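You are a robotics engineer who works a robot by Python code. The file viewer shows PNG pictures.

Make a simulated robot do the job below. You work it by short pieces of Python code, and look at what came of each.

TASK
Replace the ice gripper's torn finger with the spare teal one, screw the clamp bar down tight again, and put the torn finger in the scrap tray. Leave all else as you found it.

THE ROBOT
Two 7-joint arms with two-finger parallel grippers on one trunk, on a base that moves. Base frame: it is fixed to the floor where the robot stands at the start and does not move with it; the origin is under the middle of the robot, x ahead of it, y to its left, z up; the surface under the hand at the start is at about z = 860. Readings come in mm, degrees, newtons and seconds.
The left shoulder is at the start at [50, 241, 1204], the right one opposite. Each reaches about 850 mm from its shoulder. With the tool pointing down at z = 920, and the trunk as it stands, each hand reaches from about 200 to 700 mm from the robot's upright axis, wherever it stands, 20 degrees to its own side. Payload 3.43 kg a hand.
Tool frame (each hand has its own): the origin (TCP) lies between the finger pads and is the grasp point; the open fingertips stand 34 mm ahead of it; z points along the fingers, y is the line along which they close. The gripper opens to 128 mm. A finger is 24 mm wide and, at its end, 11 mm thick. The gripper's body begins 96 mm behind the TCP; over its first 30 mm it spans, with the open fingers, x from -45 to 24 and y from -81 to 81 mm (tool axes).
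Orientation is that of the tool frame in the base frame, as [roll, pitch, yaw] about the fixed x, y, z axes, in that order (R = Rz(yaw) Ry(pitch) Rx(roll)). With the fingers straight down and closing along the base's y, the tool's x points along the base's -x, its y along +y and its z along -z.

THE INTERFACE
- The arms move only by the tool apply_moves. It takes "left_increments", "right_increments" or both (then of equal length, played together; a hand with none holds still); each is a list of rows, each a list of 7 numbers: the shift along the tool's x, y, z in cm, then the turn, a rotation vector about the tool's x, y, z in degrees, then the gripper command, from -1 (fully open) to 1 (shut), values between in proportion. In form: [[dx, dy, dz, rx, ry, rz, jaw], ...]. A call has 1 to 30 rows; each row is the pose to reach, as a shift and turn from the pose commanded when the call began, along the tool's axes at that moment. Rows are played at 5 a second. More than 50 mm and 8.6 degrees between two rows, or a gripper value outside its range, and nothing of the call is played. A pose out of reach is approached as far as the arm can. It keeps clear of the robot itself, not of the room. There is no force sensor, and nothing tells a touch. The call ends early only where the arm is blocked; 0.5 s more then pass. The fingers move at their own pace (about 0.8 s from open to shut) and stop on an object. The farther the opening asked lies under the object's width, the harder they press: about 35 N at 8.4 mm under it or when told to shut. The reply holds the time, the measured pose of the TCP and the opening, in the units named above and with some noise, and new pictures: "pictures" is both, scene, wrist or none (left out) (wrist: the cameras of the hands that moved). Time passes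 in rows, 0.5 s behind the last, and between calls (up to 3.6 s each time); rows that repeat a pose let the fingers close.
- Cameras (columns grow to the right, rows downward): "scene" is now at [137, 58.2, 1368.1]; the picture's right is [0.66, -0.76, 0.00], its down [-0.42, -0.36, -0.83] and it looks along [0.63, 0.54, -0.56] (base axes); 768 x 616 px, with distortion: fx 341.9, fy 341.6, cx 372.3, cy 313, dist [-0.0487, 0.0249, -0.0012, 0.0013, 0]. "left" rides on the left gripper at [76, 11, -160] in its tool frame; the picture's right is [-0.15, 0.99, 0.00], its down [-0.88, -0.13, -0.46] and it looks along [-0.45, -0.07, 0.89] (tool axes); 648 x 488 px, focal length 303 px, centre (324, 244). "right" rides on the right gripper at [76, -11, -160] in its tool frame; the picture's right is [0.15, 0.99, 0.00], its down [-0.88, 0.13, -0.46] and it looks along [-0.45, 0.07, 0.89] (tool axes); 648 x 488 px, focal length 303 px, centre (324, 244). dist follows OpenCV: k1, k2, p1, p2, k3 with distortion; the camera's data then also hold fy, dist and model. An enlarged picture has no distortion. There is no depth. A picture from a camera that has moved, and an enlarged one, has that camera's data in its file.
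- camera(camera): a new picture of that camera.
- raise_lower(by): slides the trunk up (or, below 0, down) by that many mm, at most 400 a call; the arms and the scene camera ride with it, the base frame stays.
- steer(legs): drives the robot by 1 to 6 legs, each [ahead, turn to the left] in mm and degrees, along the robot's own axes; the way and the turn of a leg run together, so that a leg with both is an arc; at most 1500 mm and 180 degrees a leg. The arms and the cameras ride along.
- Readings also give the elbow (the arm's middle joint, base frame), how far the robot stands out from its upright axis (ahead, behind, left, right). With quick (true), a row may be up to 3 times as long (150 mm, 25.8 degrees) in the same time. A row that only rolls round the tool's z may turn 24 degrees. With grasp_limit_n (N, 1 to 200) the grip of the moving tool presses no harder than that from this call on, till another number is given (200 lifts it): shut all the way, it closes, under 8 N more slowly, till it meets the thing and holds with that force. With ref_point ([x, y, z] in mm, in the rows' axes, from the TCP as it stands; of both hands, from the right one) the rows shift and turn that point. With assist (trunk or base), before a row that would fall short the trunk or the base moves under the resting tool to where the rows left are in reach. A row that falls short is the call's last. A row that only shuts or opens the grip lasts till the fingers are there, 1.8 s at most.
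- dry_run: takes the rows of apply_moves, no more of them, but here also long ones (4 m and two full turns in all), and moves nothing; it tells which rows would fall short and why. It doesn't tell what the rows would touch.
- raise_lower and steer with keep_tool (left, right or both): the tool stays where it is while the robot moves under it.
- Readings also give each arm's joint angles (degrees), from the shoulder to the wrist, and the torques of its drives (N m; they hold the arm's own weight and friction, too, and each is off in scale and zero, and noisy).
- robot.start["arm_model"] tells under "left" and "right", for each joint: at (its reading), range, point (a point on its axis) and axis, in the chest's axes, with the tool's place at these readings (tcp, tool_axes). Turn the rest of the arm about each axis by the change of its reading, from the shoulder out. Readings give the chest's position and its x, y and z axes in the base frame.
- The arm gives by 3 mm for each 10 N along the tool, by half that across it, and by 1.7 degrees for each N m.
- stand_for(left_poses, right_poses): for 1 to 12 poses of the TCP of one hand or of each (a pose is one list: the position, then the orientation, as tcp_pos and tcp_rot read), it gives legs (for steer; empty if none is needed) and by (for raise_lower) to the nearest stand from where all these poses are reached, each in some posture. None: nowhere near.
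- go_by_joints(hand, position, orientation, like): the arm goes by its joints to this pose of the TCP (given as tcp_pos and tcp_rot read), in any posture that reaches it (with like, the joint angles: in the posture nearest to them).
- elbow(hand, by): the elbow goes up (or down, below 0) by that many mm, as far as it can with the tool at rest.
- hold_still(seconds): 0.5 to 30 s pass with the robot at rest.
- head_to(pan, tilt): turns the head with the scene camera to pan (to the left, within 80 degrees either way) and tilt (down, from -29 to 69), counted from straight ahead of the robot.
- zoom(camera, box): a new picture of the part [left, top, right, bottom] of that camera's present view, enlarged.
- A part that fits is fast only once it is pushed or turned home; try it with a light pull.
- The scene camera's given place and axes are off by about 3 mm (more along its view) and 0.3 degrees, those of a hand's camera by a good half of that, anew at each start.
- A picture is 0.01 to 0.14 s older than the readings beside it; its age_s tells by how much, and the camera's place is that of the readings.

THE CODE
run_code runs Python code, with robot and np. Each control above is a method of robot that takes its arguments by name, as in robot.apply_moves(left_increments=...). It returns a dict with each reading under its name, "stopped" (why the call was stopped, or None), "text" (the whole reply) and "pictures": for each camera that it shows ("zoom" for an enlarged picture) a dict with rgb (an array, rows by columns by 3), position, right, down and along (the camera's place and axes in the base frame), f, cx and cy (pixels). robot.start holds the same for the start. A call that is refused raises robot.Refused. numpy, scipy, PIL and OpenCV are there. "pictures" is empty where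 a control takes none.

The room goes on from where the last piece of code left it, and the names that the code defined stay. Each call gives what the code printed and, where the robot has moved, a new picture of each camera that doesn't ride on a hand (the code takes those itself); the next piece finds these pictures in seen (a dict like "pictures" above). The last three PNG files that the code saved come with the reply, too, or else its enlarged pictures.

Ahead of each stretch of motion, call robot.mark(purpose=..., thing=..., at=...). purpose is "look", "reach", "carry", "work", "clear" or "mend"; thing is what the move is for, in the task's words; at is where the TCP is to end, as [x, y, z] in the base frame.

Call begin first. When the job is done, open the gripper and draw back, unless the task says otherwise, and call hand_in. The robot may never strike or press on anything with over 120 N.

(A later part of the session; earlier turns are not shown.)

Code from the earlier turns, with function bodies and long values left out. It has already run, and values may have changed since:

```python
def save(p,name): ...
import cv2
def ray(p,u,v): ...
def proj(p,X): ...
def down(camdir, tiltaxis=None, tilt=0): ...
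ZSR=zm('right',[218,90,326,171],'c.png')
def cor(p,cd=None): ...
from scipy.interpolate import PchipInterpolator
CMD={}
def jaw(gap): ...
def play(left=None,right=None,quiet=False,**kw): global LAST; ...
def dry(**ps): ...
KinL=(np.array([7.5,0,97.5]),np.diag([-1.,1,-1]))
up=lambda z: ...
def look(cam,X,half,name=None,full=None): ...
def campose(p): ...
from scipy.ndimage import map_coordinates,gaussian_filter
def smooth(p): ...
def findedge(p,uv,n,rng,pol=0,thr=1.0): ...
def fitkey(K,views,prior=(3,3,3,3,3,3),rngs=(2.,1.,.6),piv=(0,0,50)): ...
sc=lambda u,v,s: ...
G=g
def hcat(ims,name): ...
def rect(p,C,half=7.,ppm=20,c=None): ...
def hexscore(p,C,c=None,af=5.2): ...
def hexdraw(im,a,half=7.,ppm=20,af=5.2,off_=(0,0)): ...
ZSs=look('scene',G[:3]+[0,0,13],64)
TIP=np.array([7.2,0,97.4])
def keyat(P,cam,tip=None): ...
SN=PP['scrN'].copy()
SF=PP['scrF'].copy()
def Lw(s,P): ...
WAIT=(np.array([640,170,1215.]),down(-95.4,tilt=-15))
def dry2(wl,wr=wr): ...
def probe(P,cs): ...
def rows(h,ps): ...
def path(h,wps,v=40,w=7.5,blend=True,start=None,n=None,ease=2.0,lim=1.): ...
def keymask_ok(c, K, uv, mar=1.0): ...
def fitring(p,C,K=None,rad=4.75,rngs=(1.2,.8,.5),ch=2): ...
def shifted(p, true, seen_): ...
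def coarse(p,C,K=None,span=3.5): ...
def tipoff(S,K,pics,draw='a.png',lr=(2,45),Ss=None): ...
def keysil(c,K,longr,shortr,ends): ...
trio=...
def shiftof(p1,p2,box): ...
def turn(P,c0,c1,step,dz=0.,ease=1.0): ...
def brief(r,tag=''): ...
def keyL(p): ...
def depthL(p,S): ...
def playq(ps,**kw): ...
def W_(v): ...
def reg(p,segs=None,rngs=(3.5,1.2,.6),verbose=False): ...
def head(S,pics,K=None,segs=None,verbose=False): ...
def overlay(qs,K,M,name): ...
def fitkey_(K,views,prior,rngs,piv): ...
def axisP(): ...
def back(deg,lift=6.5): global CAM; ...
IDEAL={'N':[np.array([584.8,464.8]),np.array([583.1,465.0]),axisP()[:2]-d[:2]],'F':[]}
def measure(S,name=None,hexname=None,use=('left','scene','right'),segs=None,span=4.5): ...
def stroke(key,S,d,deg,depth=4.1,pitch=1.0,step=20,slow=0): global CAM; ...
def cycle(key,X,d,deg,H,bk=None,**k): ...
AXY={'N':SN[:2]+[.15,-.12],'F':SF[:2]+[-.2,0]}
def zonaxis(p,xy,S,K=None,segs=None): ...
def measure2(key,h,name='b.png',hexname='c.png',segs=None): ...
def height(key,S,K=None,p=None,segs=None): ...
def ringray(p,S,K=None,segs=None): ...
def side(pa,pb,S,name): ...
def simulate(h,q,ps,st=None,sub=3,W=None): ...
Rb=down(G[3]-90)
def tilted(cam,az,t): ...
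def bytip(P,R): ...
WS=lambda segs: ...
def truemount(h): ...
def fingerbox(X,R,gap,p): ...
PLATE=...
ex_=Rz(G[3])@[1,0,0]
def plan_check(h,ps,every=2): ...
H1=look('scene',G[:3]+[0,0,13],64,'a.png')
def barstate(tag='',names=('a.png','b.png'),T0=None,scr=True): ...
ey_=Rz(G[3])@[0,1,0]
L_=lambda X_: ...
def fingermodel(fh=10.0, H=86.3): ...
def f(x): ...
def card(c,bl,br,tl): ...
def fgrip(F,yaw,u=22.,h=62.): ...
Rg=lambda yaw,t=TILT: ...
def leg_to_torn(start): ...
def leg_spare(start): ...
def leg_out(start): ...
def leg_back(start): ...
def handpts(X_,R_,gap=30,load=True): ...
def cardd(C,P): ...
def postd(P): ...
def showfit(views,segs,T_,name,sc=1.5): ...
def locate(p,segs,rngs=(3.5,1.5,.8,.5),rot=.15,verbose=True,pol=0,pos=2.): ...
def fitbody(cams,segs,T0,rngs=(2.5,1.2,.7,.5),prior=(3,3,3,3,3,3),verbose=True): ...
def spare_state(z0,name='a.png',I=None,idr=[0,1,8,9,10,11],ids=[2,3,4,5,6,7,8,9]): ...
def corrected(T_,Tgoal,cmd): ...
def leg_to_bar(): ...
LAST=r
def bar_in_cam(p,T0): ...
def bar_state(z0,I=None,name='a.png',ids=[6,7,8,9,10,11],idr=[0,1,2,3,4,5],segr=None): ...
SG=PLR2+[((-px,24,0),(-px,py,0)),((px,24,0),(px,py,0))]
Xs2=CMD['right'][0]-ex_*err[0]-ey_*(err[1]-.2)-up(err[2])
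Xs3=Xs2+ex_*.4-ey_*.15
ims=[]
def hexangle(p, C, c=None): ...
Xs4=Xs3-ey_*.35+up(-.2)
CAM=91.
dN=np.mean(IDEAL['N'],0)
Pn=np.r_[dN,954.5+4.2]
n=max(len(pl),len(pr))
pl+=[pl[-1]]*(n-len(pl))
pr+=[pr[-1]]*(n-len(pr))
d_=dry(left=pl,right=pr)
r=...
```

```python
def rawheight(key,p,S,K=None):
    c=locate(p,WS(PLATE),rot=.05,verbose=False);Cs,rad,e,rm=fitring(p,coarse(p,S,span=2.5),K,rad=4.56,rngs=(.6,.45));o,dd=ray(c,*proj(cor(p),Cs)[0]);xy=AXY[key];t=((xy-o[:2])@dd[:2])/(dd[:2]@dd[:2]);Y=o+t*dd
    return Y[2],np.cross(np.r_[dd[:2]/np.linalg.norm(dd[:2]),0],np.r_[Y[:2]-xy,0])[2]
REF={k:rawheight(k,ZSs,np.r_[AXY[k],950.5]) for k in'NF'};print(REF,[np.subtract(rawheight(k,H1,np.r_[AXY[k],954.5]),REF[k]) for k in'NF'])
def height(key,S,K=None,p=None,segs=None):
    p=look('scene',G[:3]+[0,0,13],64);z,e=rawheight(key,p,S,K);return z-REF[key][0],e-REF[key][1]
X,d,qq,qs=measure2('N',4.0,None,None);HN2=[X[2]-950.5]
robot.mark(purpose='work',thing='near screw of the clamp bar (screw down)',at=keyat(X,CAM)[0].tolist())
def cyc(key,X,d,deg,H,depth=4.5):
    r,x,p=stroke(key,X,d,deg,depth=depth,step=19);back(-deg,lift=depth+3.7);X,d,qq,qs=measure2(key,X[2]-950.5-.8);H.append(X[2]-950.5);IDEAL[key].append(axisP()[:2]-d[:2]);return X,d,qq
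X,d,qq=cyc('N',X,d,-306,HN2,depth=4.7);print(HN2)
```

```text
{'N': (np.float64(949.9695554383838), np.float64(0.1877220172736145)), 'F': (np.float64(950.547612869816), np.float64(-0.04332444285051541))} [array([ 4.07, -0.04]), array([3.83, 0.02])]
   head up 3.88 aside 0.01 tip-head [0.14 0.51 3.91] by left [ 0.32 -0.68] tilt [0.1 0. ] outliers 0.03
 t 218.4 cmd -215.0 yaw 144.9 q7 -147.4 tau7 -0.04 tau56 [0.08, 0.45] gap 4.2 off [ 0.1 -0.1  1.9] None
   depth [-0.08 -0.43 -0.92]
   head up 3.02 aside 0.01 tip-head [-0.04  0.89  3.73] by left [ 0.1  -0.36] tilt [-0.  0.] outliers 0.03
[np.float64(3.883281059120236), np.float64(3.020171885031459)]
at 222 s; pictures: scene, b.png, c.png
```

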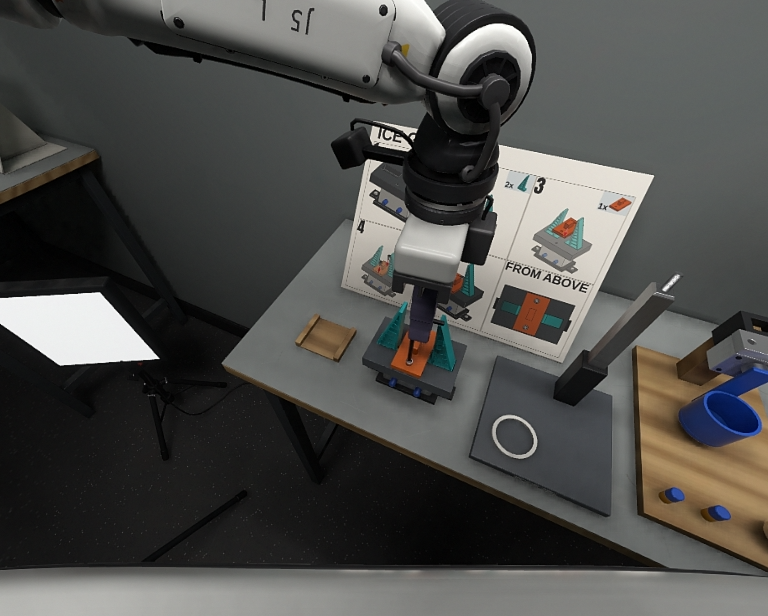

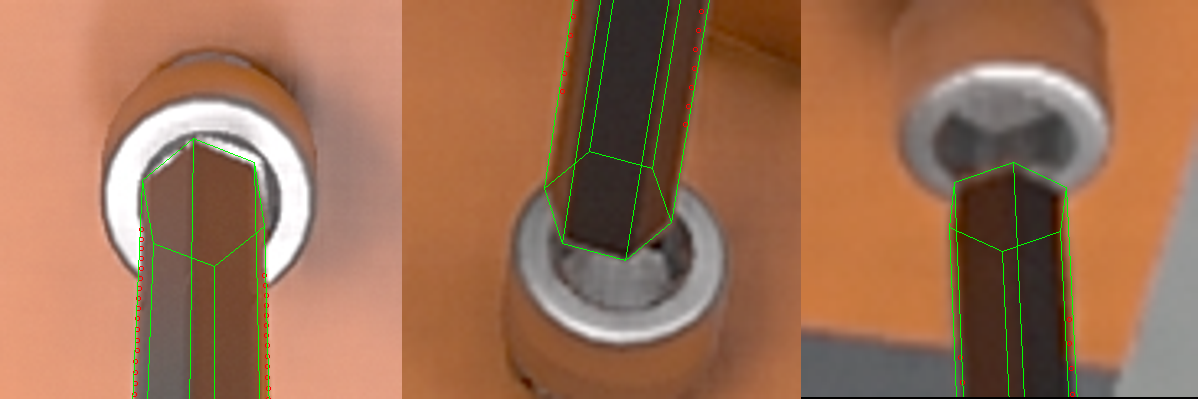

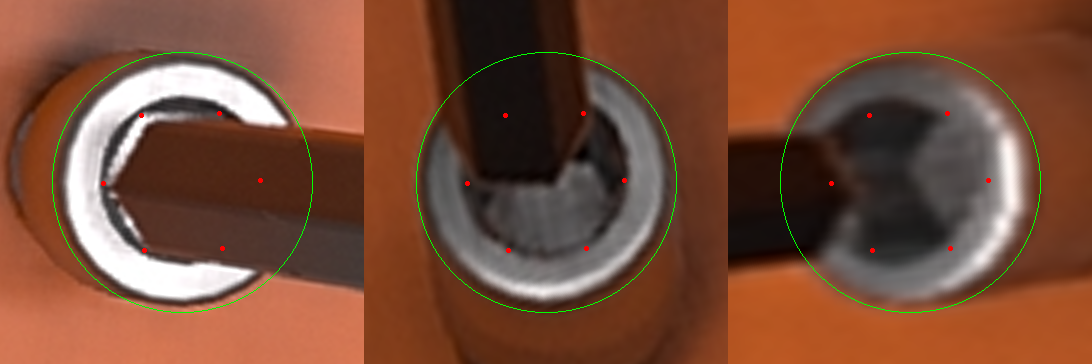

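```python
for k in range(3):
    if qq>.6 or np.hypot(*d[:2])>3.2 or not 1.<d[2]<5.5 or HN2[-2]-HN2[-1]<.5 or HN2[-1]<1.1:print('odd');break
    X,d,qq=cyc('N',X,d,-306,HN2,depth=4.4)
print(np.round(HN2,2))
```

```text
t 227.4 cmd -215.0 yaw 144.7 q7 -147.7 tau7 0.02 tau56 [0.34, 0.36] gap 4.2 off [-0.1  0.4  2.2] None
   depth [-0.08 -0.4  -0.83]
   head up 2.18 aside 0.02 tip-head [-1.65  0.51  3.7 ] by left [-1.48 -0.5 ] tilt [0.2 0.2] outliers 0.05
 t 236.1 cmd -215.0 yaw 145.4 q7 -147.3 tau7 -0.02 tau56 [0.23, 0.15] gap 4.2 off [0.1 0.4 1.5] None
   depth [-0.07 -0.35 -0.96]
   head up 1.35 aside 0.01 tip-head [-0.02  1.    3.7 ] by left [ 0.15 -0.04] tilt [-0.1  0.1] outliers 0.04
 t 244.9 cmd -215.0 yaw 144.6 q7 -148.0 tau7 -0.06 tau56 [0.24, 0.34] gap 4.2 off [-0.6  0.3  2.3] None
   depth [-0.07 -0.38 -0.98]
   head up 0.48 aside 0.02 tip-head [-0.31  1.13  3.72] by left [-0.16 -0.04] tilt [-0.2  0.2] outliers 0.01
[3.88 3.02 2.18 1.35 0.48]
at 249 s; pictures: scene, b.png, c.png
```

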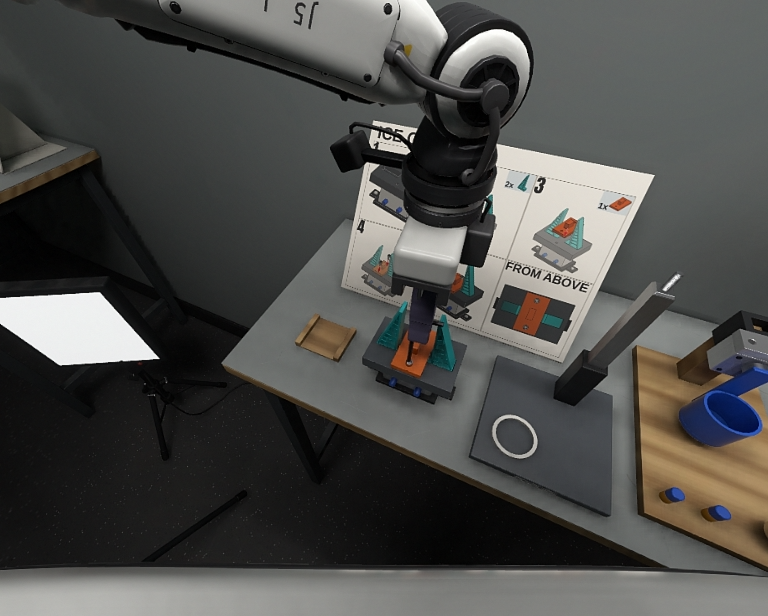

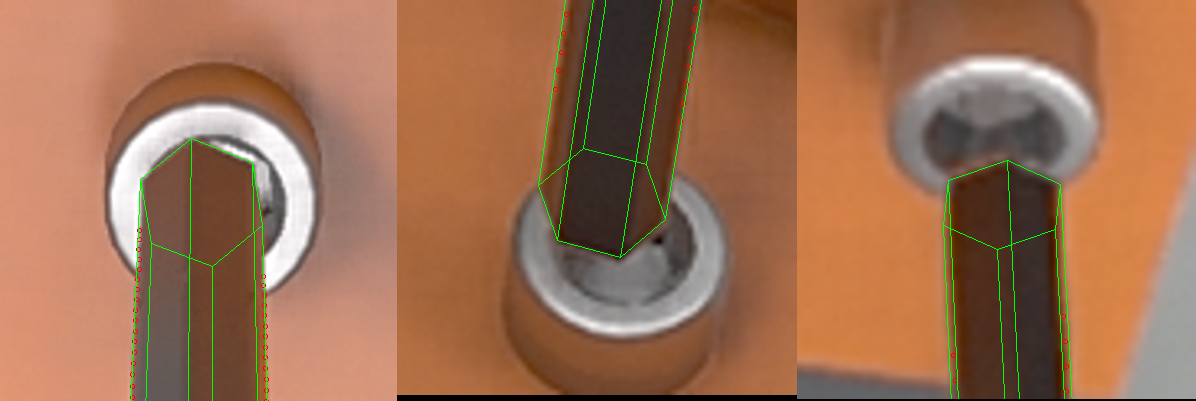

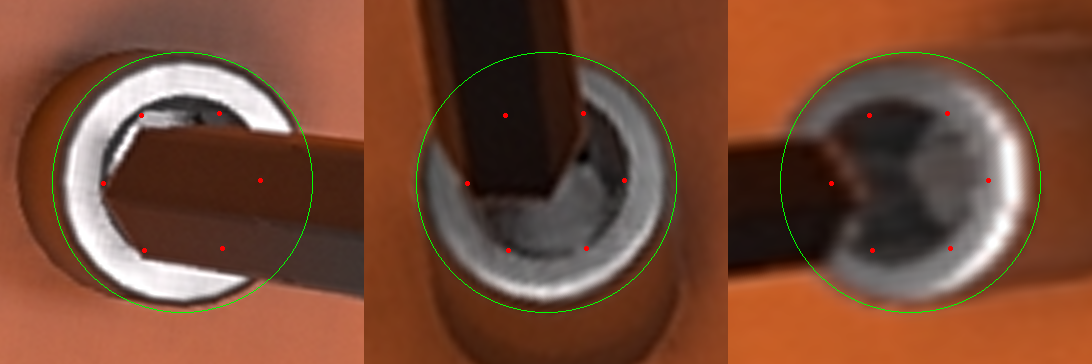

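```python
r,x,p=stroke('N',X,d,-146,depth=4.8,step=18)
def hnow(key,h):
    S=np.r_[AXY[key],950.5+h];return np.round(height(key,S,(S,down(CAM)@KinL[1])),2)
print(hnow('N',.1))
def snug(key,step,nmax,lim=.22):
    global CAM
    for k in range(nmax):
        P=axisP();r=play(left=turn(P,CAM,CAM-step,6,dz=-step/360,ease=0),quiet=True);CAM-=step;brief(r,str(hnow(key,0)))
        if r['left_joint torques'][6]<-lim or abs(r['left_joint torques'][6])>lim or r['left_finger_gap']>4.8 or r['stopped'] or CAM<-215:break
    return r
r=snug('N',12,5)
```

```text
t 252.1 cmd -55.0 yaw -54.8 q7 11.2 tau7 -0.06 tau56 [-0.25, -0.37] gap 4.2 off [-2.4 -0.   2.7] None
   depth [-0.05 -0.25 -0.81]
[0.16 0.01]
[0.14 0.01] t 252.8 cmd -67.0 yaw -67.0 q7 -0.8 tau7 -0.04 tau56 [-0.07, -0.21] gap 4.2 off [-0.   0.7  2.1] None
[0.09 0.01] t 253.4 cmd -79.0 yaw -78.7 q7 -12.5 tau7 -0.01 tau56 [-0.27, -0.37] gap 4.2 off [0.  0.4 2.3] None
[0.03 0.01] t 254.3 cmd -91.0 yaw -90.8 q7 -24.7 tau7 0.01 tau56 [0.03, -0.32] gap 4.2 off [-0.5 -0.   0.8] None
[0.04 0.01] t 255.0 cmd -103.0 yaw -102.8 q7 -36.6 tau7 -0.03 tau56 [0.03, -0.3] gap 4.2 off [0.4 0.9 2.3] None
[ 0.01 -0.01] t 255.7 cmd -115.0 yaw -115.1 q7 -49.0 tau7 -0.09 tau56 [0.11, -0.61] gap 4.2 off [0.3 0.  1.8] None
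at 256 s; pictures: scene, 578_zoom.png, 581_zoom.png, 584_zoom.png
```

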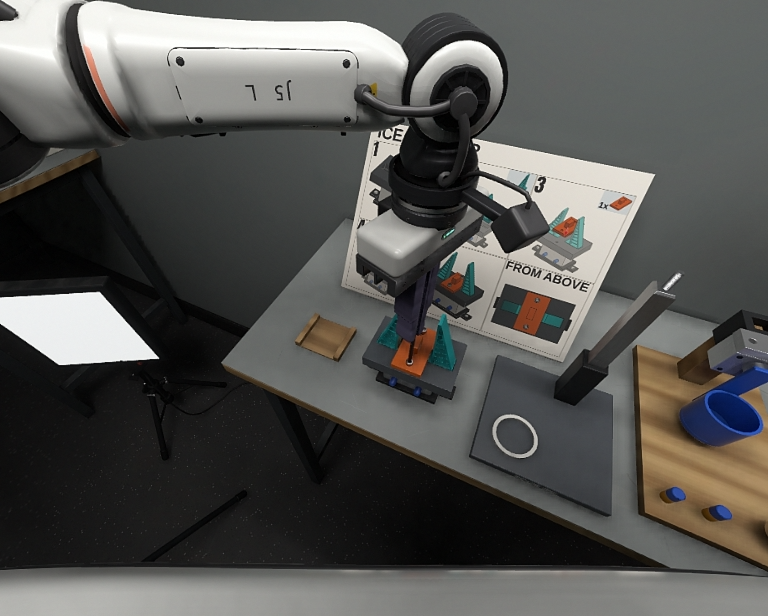

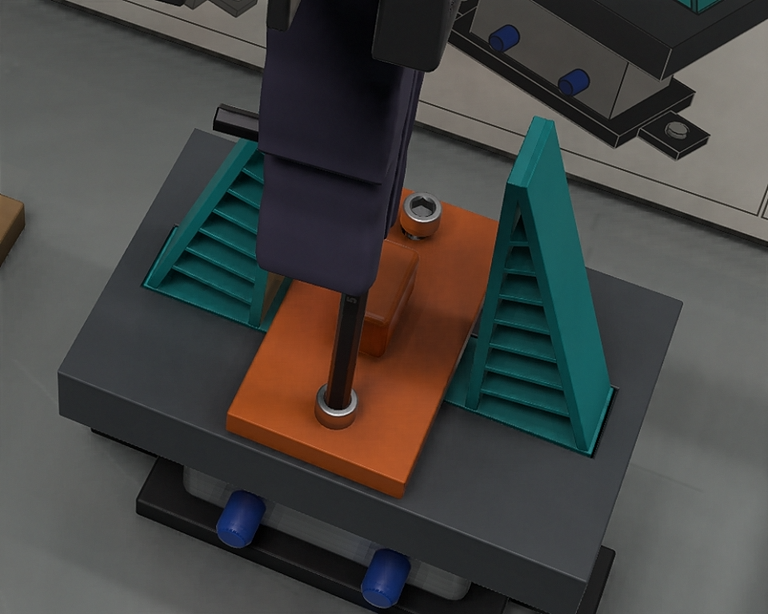

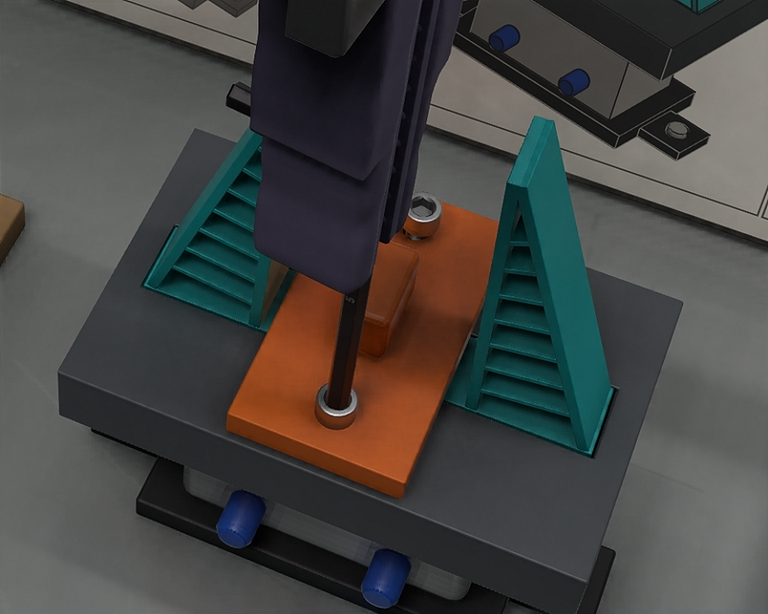

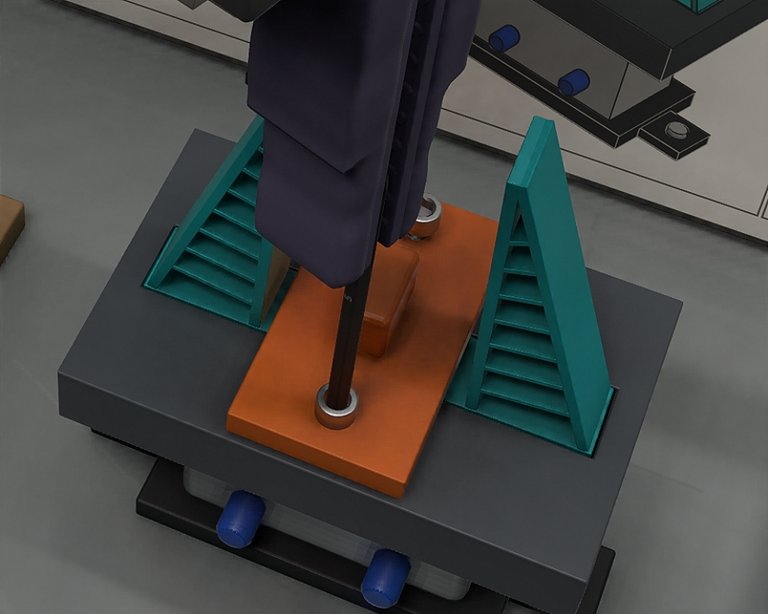

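```python
r=snug('N',10,6)
look('scene',G[:3]+[0,0,13],64,'a.png');
```

```text
[0.02 0.01] t 256.5 cmd -125.0 yaw -124.9 q7 -58.7 tau7 -0.08 tau56 [0.07, -0.71] gap 4.2 off [-1.1 -0.1  2.5] None
[ 0. -0.] t 257.1 cmd -135.0 yaw -134.9 q7 -68.9 tau7 -0.11 tau56 [0.03, -0.24] gap 4.2 off [ 0.8 -0.2  2.2] None
[-0.01 -0.01] t 257.9 cmd -145.0 yaw -144.9 q7 -78.8 tau7 -0.11 tau56 [0.06, -0.02] gap 4.2 off [-0.6 -1.4  2.6] None
[ 0.   -0.01] t 258.6 cmd -155.0 yaw -154.7 q7 -88.5 tau7 -0.15 tau56 [0.1, -0.08] gap 4.2 off [ 0.7 -0.7  2.3] None
[-0.   -0.02] t 259.4 cmd -165.0 yaw -164.8 q7 -98.2 tau7 -0.19 tau56 [0.24, -0.11] gap 4.2 off [-0.3 -1.4  2.5] None
[-0.   -0.02] t 260.1 cmd -175.0 yaw -174.9 q7 -108.4 tau7 -0.2 tau56 [0.11, -0.04] gap 4.2 off [ 0.2 -0.3  2.7] None
at 260 s; pictures: scene, a.png
```

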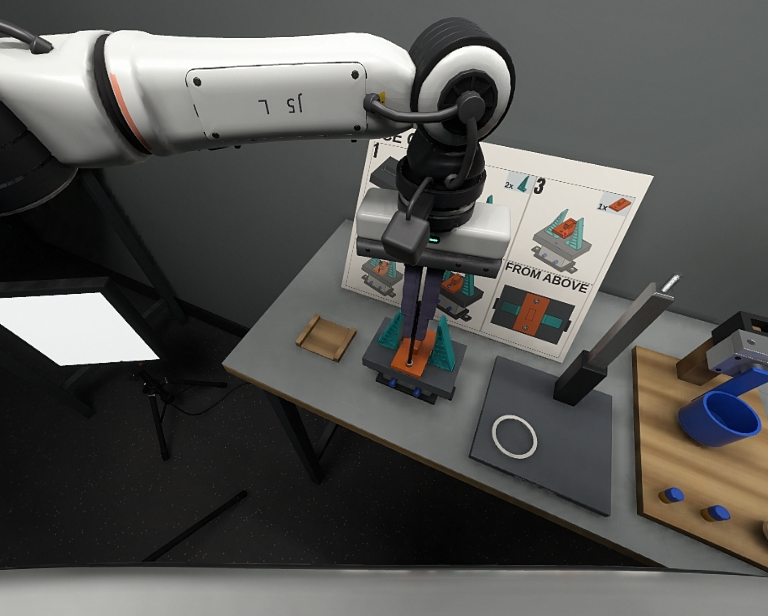

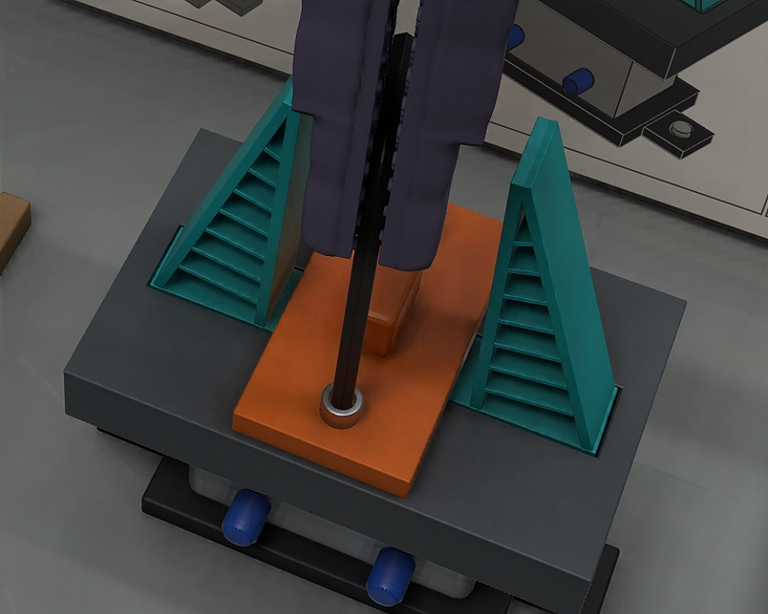

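```python
def snug(key,step,nmax,lim=.22,end=-226):
    global CAM
    for k in range(nmax):
        if CAM-step<end:break
        P=axisP();r=play(left=turn(P,CAM,CAM-step,6,ease=0),quiet=True);CAM-=step;brief(r,str(hnow(key,0)))
        if abs(r['left_joint torques'][6])>lim or r['left_finger_gap']>4.8 or r['stopped']:break
    return r
r=snug('N',16,3,lim=.45)
trio([look('left',SN+[0,0,8],54),look('scene',SN+[0,0,25],64),look('right',SN+[0,0,25],54)],SN,'a.png')
```

```text
[ 0.02 -0.01] t 260.9 cmd -191.0 yaw 169.5 q7 -123.8 tau7 -0.25 tau56 [0.02, 0.07] gap 4.2 off [-0.7 -0.8  1.5] None
[-0.01  0.01] t 261.9 cmd -207.0 yaw 153.3 q7 -139.6 tau7 -0.3 tau56 [-0.05, 0.27] gap 4.2 off [0.5 0.1 1.9] None
[-0.06 -0.  ] t 262.8 cmd -223.0 yaw 137.6 q7 -154.7 tau7 -0.32 tau56 [0.22, 0.07] gap 4.2 off [0.2 0.3 2. ] None
at 263 s; pictures: scene, a.png
```

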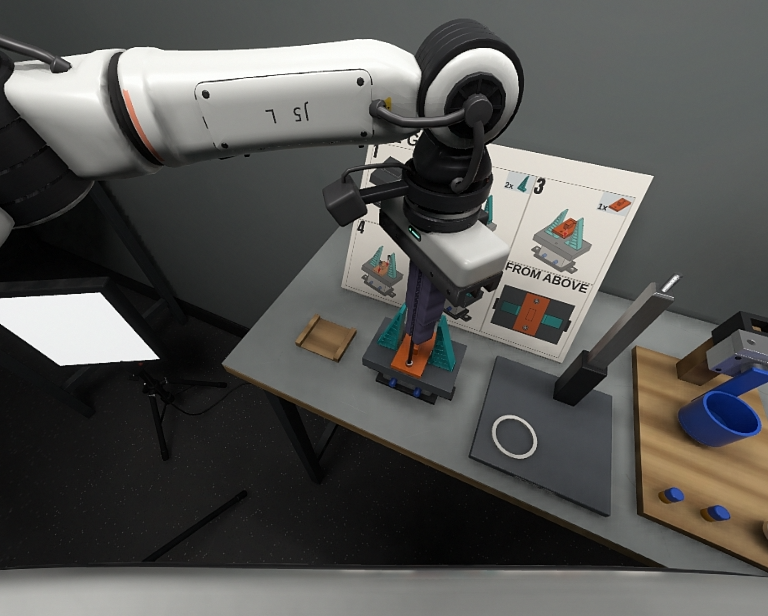

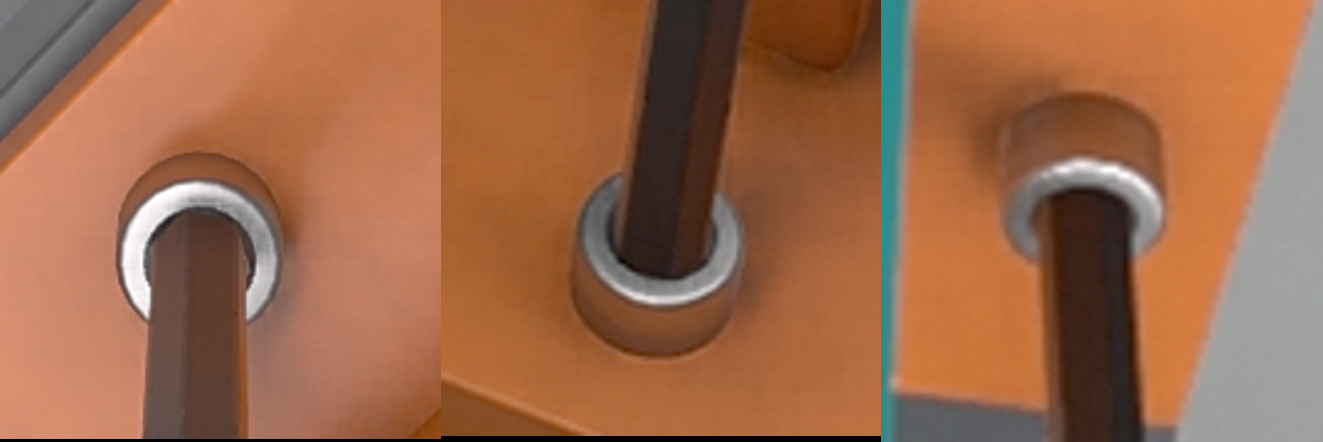

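```python
P=axisP();r=play(left=[(*keyat(P,CAM+3),1.),(*keyat(P+up(.8),CAM+7),1.)],quiet=True);CAM+=7;brief(r,str(hnow('N',0)))
```

```text
[-0.04  0.02] t 263.5 cmd -216.0 yaw 143.8 q7 -148.5 tau7 0.04 tau56 [0.2, 0.27] gap 4.2 off [-0.1  0.1  1.2] None
at 263 s; pictures: scene, 625_zoom.png
```

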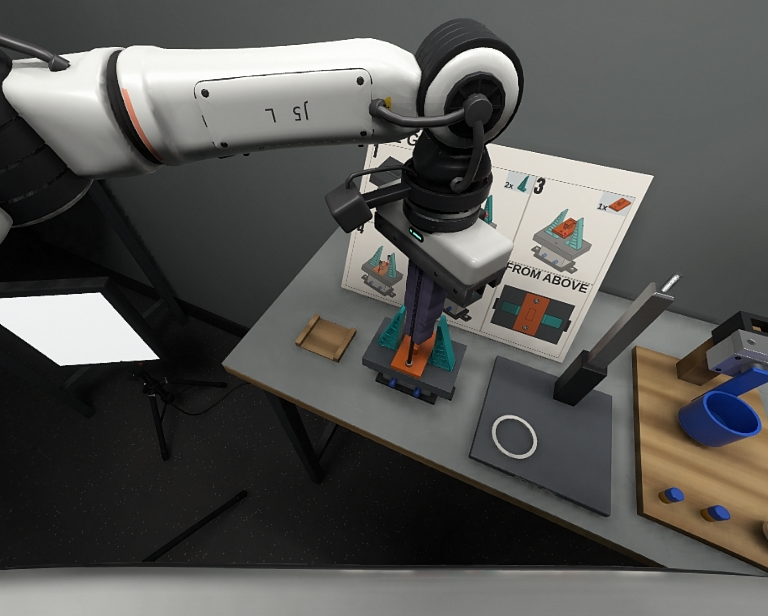

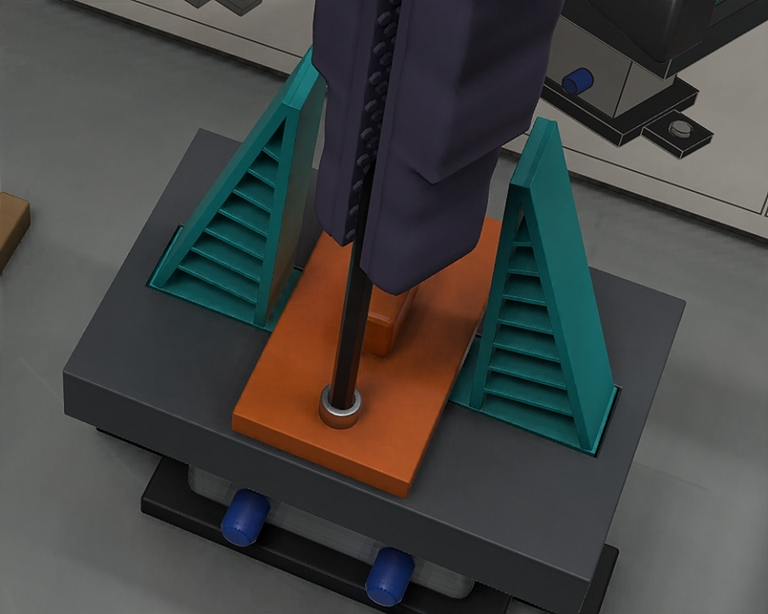

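```python
P=axisP();Pf=np.r_[np.mean(IDEAL['F'],0),954.5+4.2];c0=CAM;c1=121.
tips=PchipInterpolator([0,.15,.3,.5,.7,.85,1],[P+up(8),P+up(20),[P[0]+10,P[1]-1,974],[(P[0]+Pf[0])/2,(P[1]+Pf[1])/2,976],[Pf[0]-10,Pf[1]+1,974],Pf+up(11),Pf])
N=18;sp=np.minimum(1,np.minimum(np.arange(N)+.5,N-np.arange(N)-.5)/1.5);s_=np.cumsum(sp);s_/=s_[-1]
ps=[(*keyat(P+up(z),c0),1.) for z in(2,5,8)]+[(*keyat(tips(u),c0+(c1-c0)*u),1.) for u in s_]
robot.mark(purpose='carry',thing='hex key to the far screw of the clamp bar',at=ps[-1][0].tolist())
r=play(left=ps,quiet=True,quick=True);CAM=c1;brief(r)
X,d,qq,qs=measure2('F',3.9);HF2=[X[2]-950.5];print('near',hnow('N',0));look('scene',G[:3]+[0,0,13],64,'a.png');
```

```text
t 268.0 cmd 121.0 yaw 121.0 q7 166.6 tau7 0.01 tau56 [0.05, 0.03] gap 4.2 off [-1.1  0.1  0.8] None
   head up 3.82 aside 0.0 tip-head [-0.78  0.31  3.98] by left [-0.16 -0.79] tilt [-0.2 -0.1] outliers 0.27
near [-0.09  0.  ]
at 268 s; pictures: scene, b.png, c.png, a.png
```

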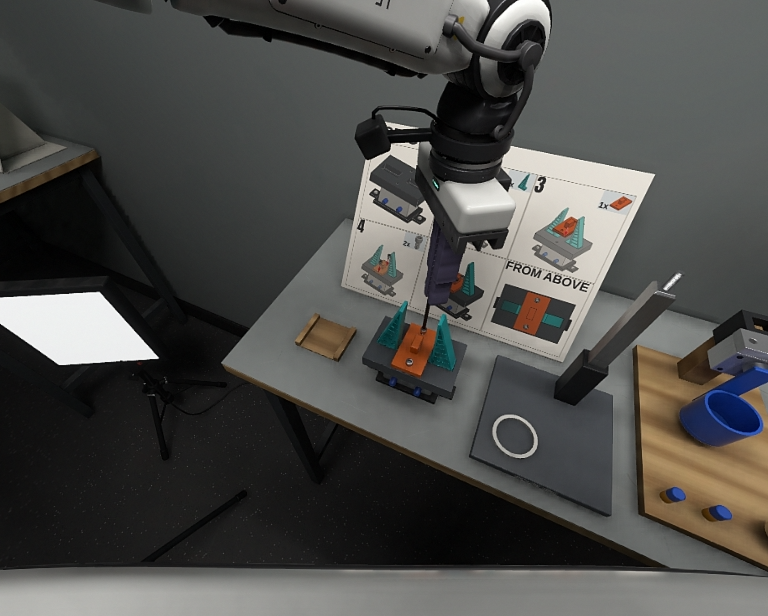

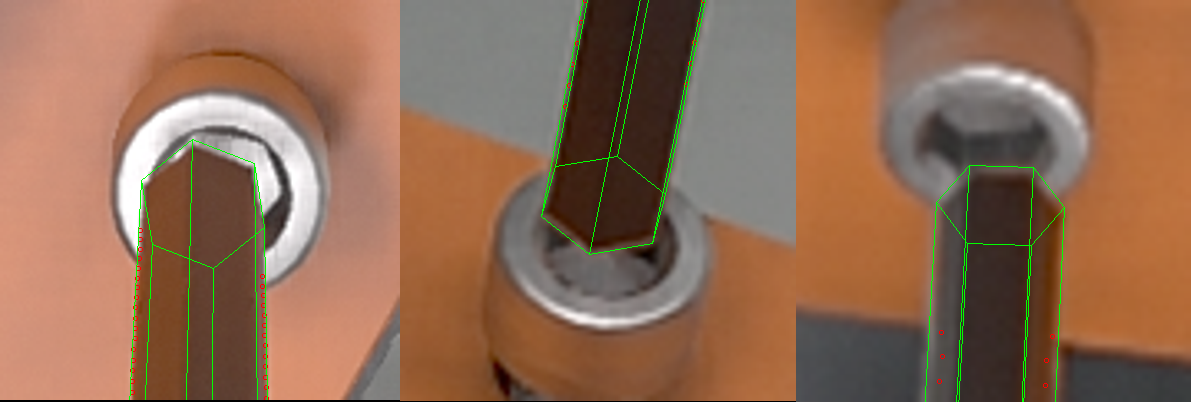

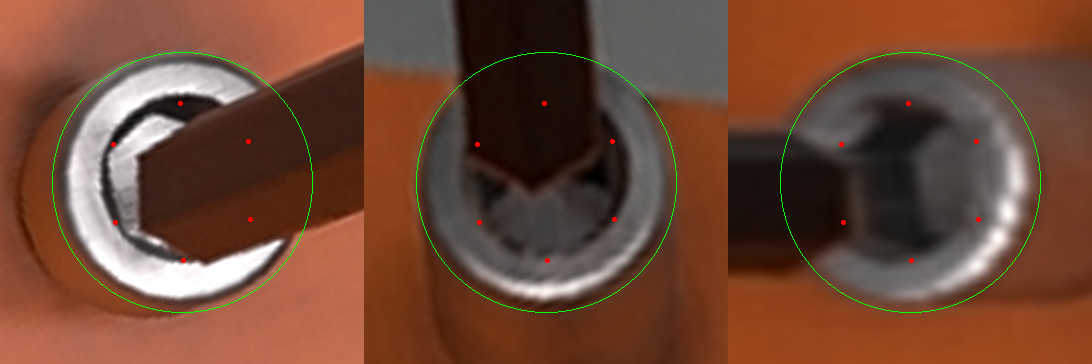

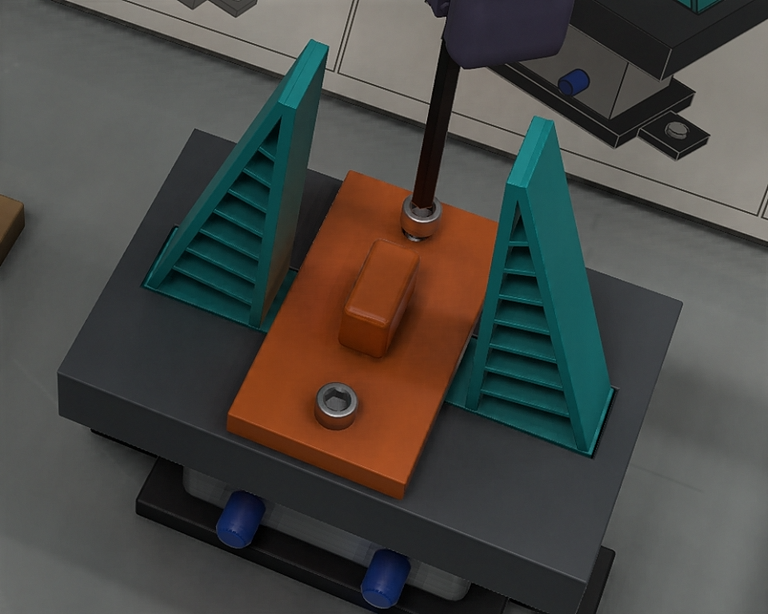

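```python
import inspect
X,d,qq,qs=measure2('F',3.85)
print(X,d,qq)
print(LAST['left_joint angles'],LAST['left_finger_gap'])
```

```text
head up 3.82 aside 0.0 tip-head [-0.78  0.31  3.97] by left [-0.17 -0.8 ] tilt [-0.2 -0.1] outliers 0.28
[642.13 459.16 954.32] [-0.78  0.31  3.97] 0.2777777777777778
[123.5, -9.4, -120.4, 72.0, -45.2, 72.1, 166.6] 4.2
at 268 s; pictures: b.png, c.png
```

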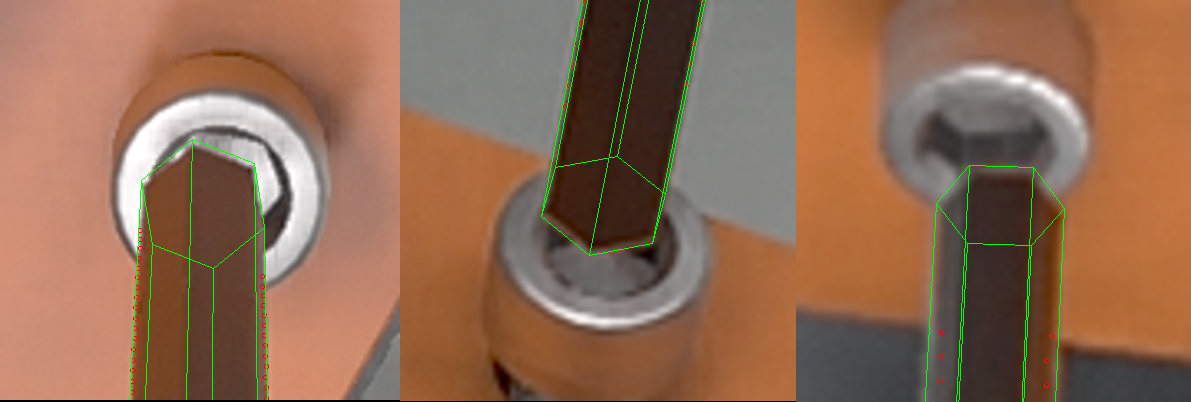

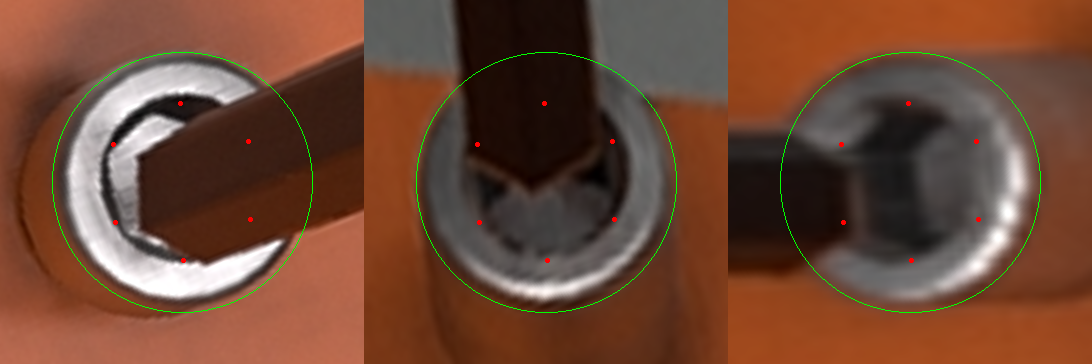

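```python
robot.mark(purpose='work',thing='far clamp screw: screw it in with the hex key',at=list(map(float,keyat(np.r_[AXY['F'],950.5],-222)[0])))
r,x,p=stroke('F',X,d,-343,depth=4.7,step=19)
save(p,'a.png')
print(hnow('F',2.9))
```

```text
t 273.3 cmd -222.0 yaw 138.3 q7 -165.2 tau7 -0.03 tau56 [0.04, 0.24] gap 4.2 off [0.9 1.  5.1] None
   depth [-0.06 -0.32 -3.61]
[3.01 0.03]
at 273 s; pictures: scene, a.png
```

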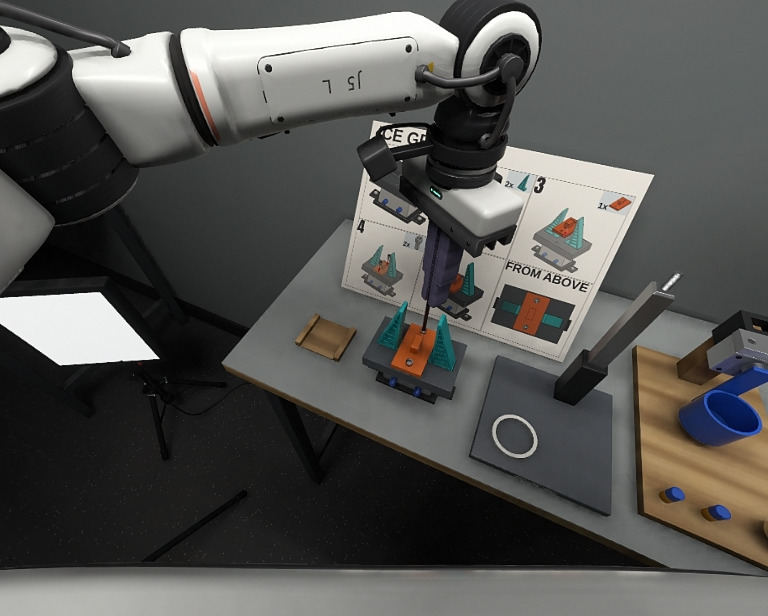

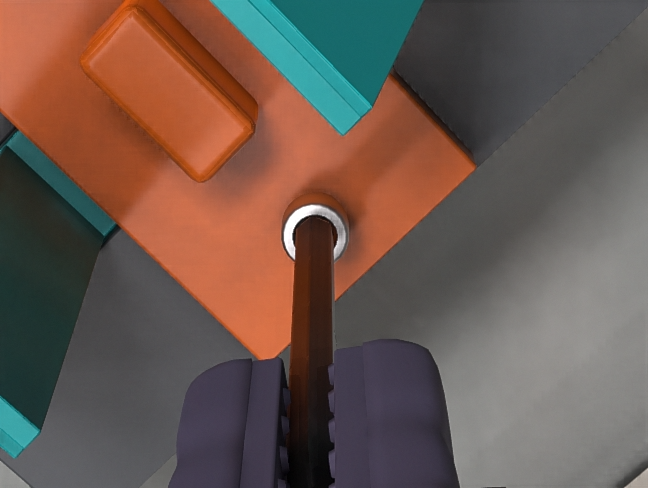

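```python
r=back(+306,lift=8.4)
X,d,qq,qs=measure2('F',3.0);HF2.append(X[2]-950.5);IDEAL['F'].append(axisP()[:2]-d[:2]);print(np.round(HF2,2),CAM)
```

```text
head up 3.07 aside 0.04 tip-head [ 0.26 -0.54  3.51] by left [ 0.32 -1.31] tilt [-0.1  0.3] outliers 0.2
[3.82 3.07] 84.0
at 277 s; pictures: scene, b.png, c.png
```

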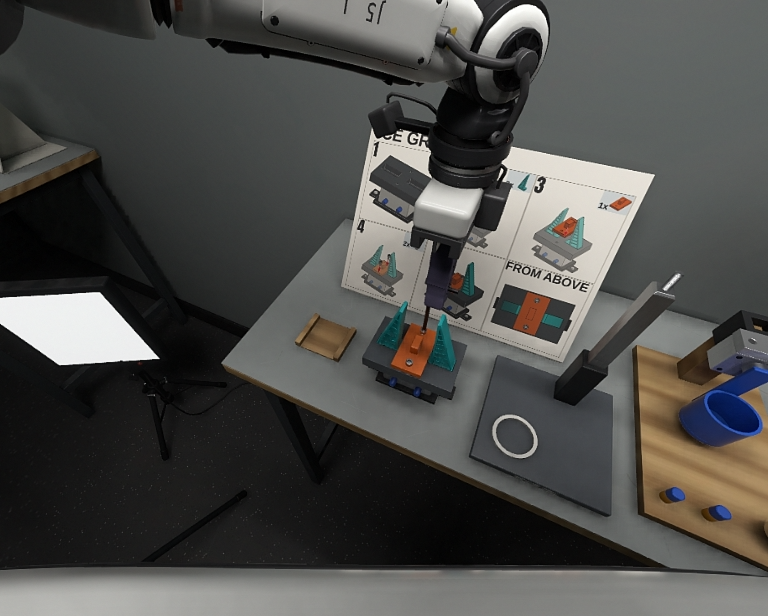

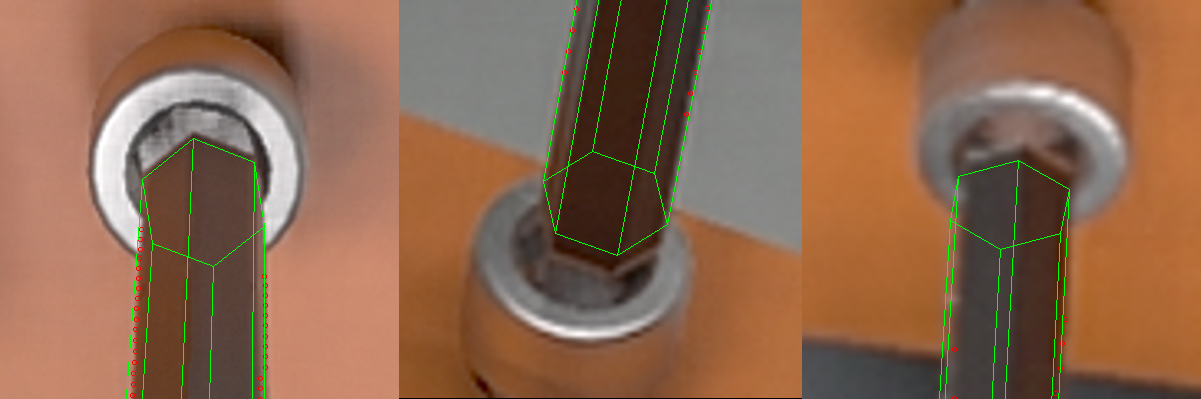

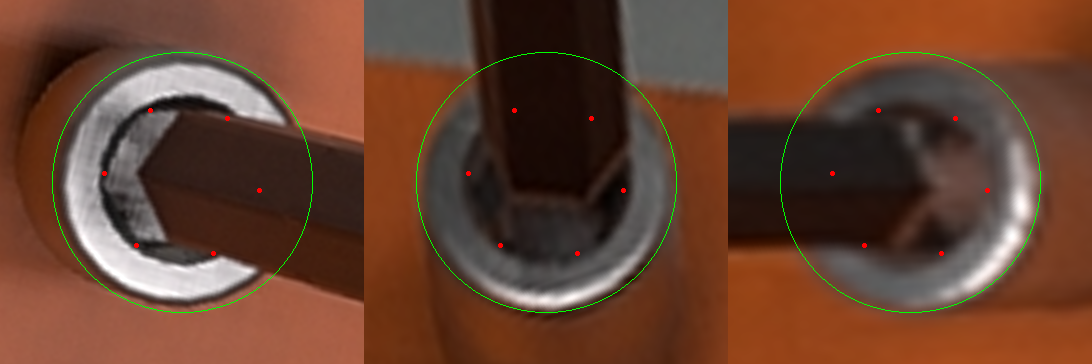

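```python
X,d,qq=cyc('F',X,d,-306,HF2,depth=4.1);print(np.round(HF2,2),CAM,qq)
```

```text
t 282.5 cmd -222.0 yaw 138.2 q7 -165.1 tau7 0.04 tau56 [0.05, -0.03] gap 4.2 off [-0.2  0.7  5. ] None
   depth [-0.05 -0.28 -3.62]
   head up 2.32 aside 0.02 tip-head [ 0.43 -0.27  3.62] by left [ 0.42 -1.36] tilt [-0.1  0.2] outliers 0.17
[3.82 3.07 2.32] 84.0 0.1728395061728395
at 286 s; pictures: scene, b.png, c.png
```

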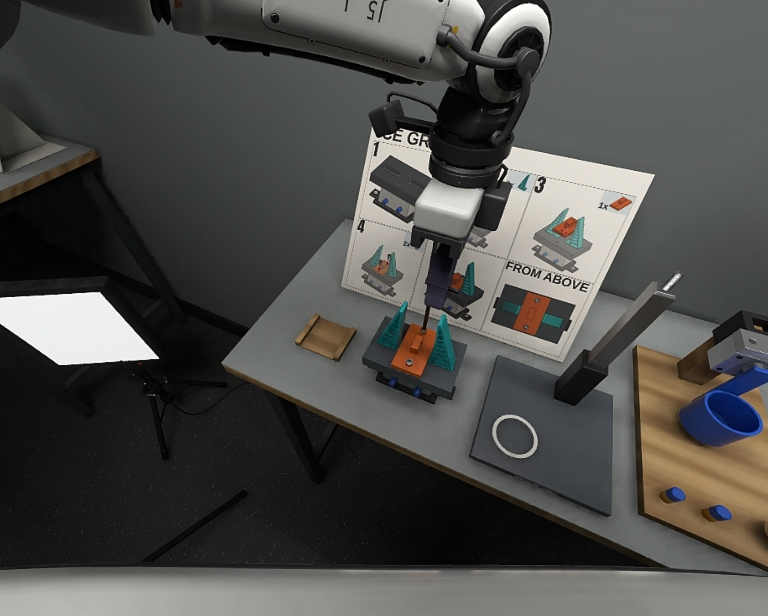

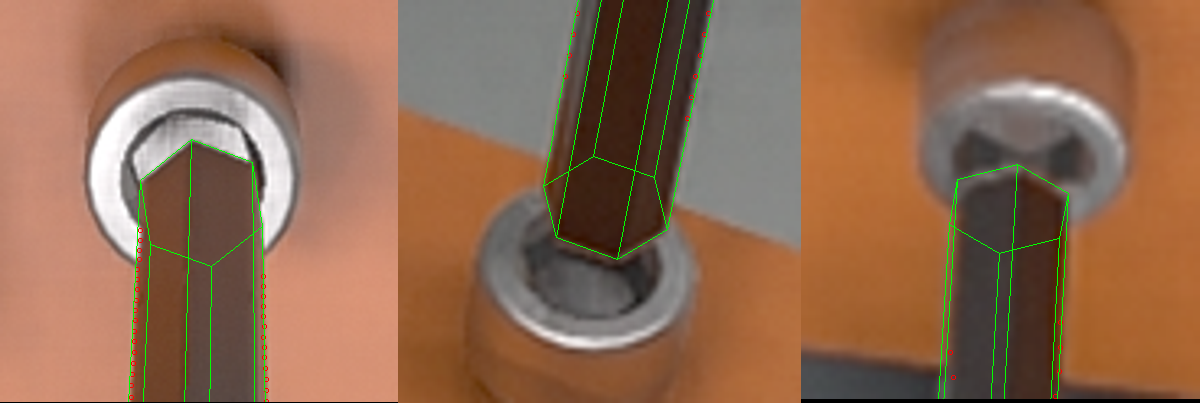

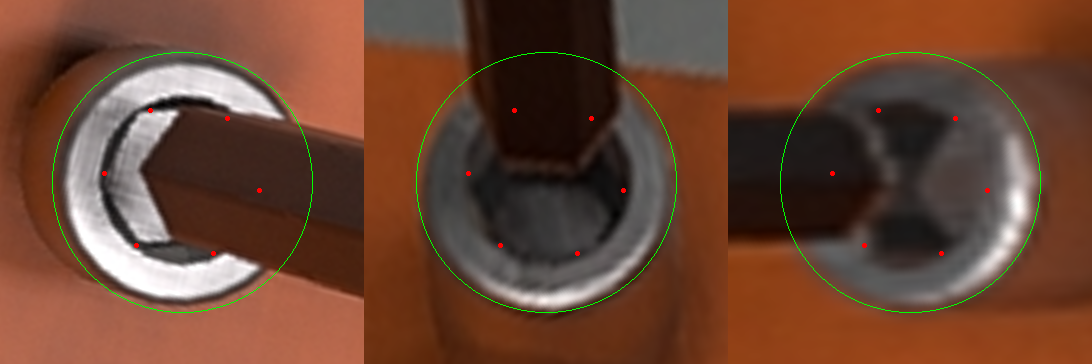

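```python
X,d,qq=cyc('F',X,d,-306,HF2,depth=4.2);print(np.round(HF2,2),CAM,qq)
```

```text
t 291.4 cmd -222.0 yaw 138.1 q7 -165.4 tau7 0.03 tau56 [-0.05, -0.15] gap 4.2 off [0.1 0.2 3.6] None
   depth [-0.06 -0.32 -3.62]
   head up 1.37 aside 0.03 tip-head [-0.14  0.19  3.81] by left [-0.16 -0.96] tilt [-0.2  0.3] outliers 0.22
[3.82 3.07 2.32 1.37] 84.0 0.21604938271604934
at 295 s; pictures: scene, b.png, c.png
```

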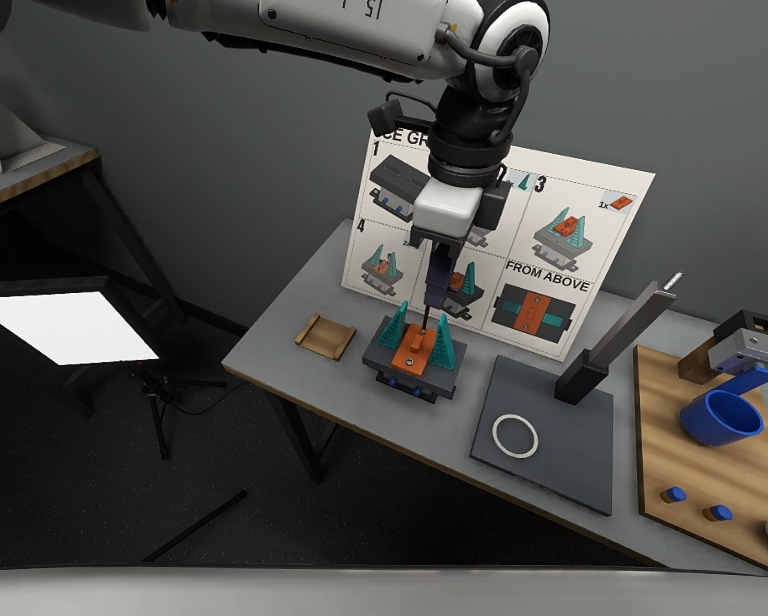

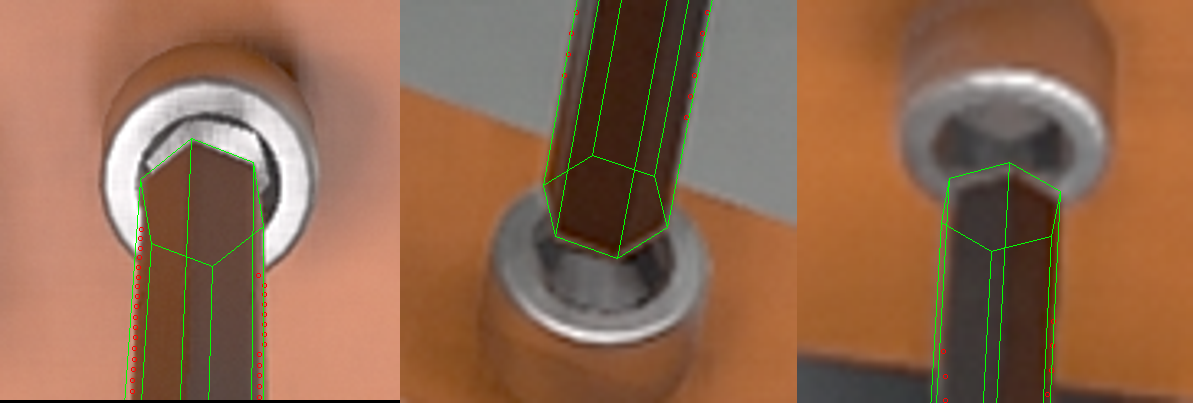

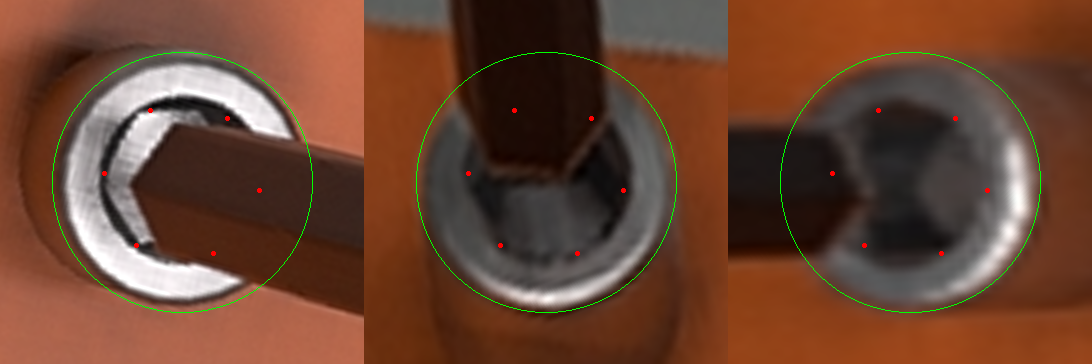

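```python
X,d,qq=cyc('F',X,d,-306,HF2,depth=4.2);print(np.round(HF2,2),CAM,qq)
```

```text
t 300.1 cmd -222.0 yaw 138.0 q7 -165.3 tau7 -0.06 tau56 [0.05, -0.19] gap 4.2 off [-0.5  0.1  4.2] None
   depth [-0.05 -0.29 -3.74]
   head up 0.55 aside 0.06 tip-head [0.33 0.58 3.69] by left [ 0.28 -0.71] tilt [0.  0.1] outliers 0.17
[3.82 3.07 2.32 1.37 0.55] 84.0 0.16666666666666663
at 304 s; pictures: scene, b.png, c.png
```

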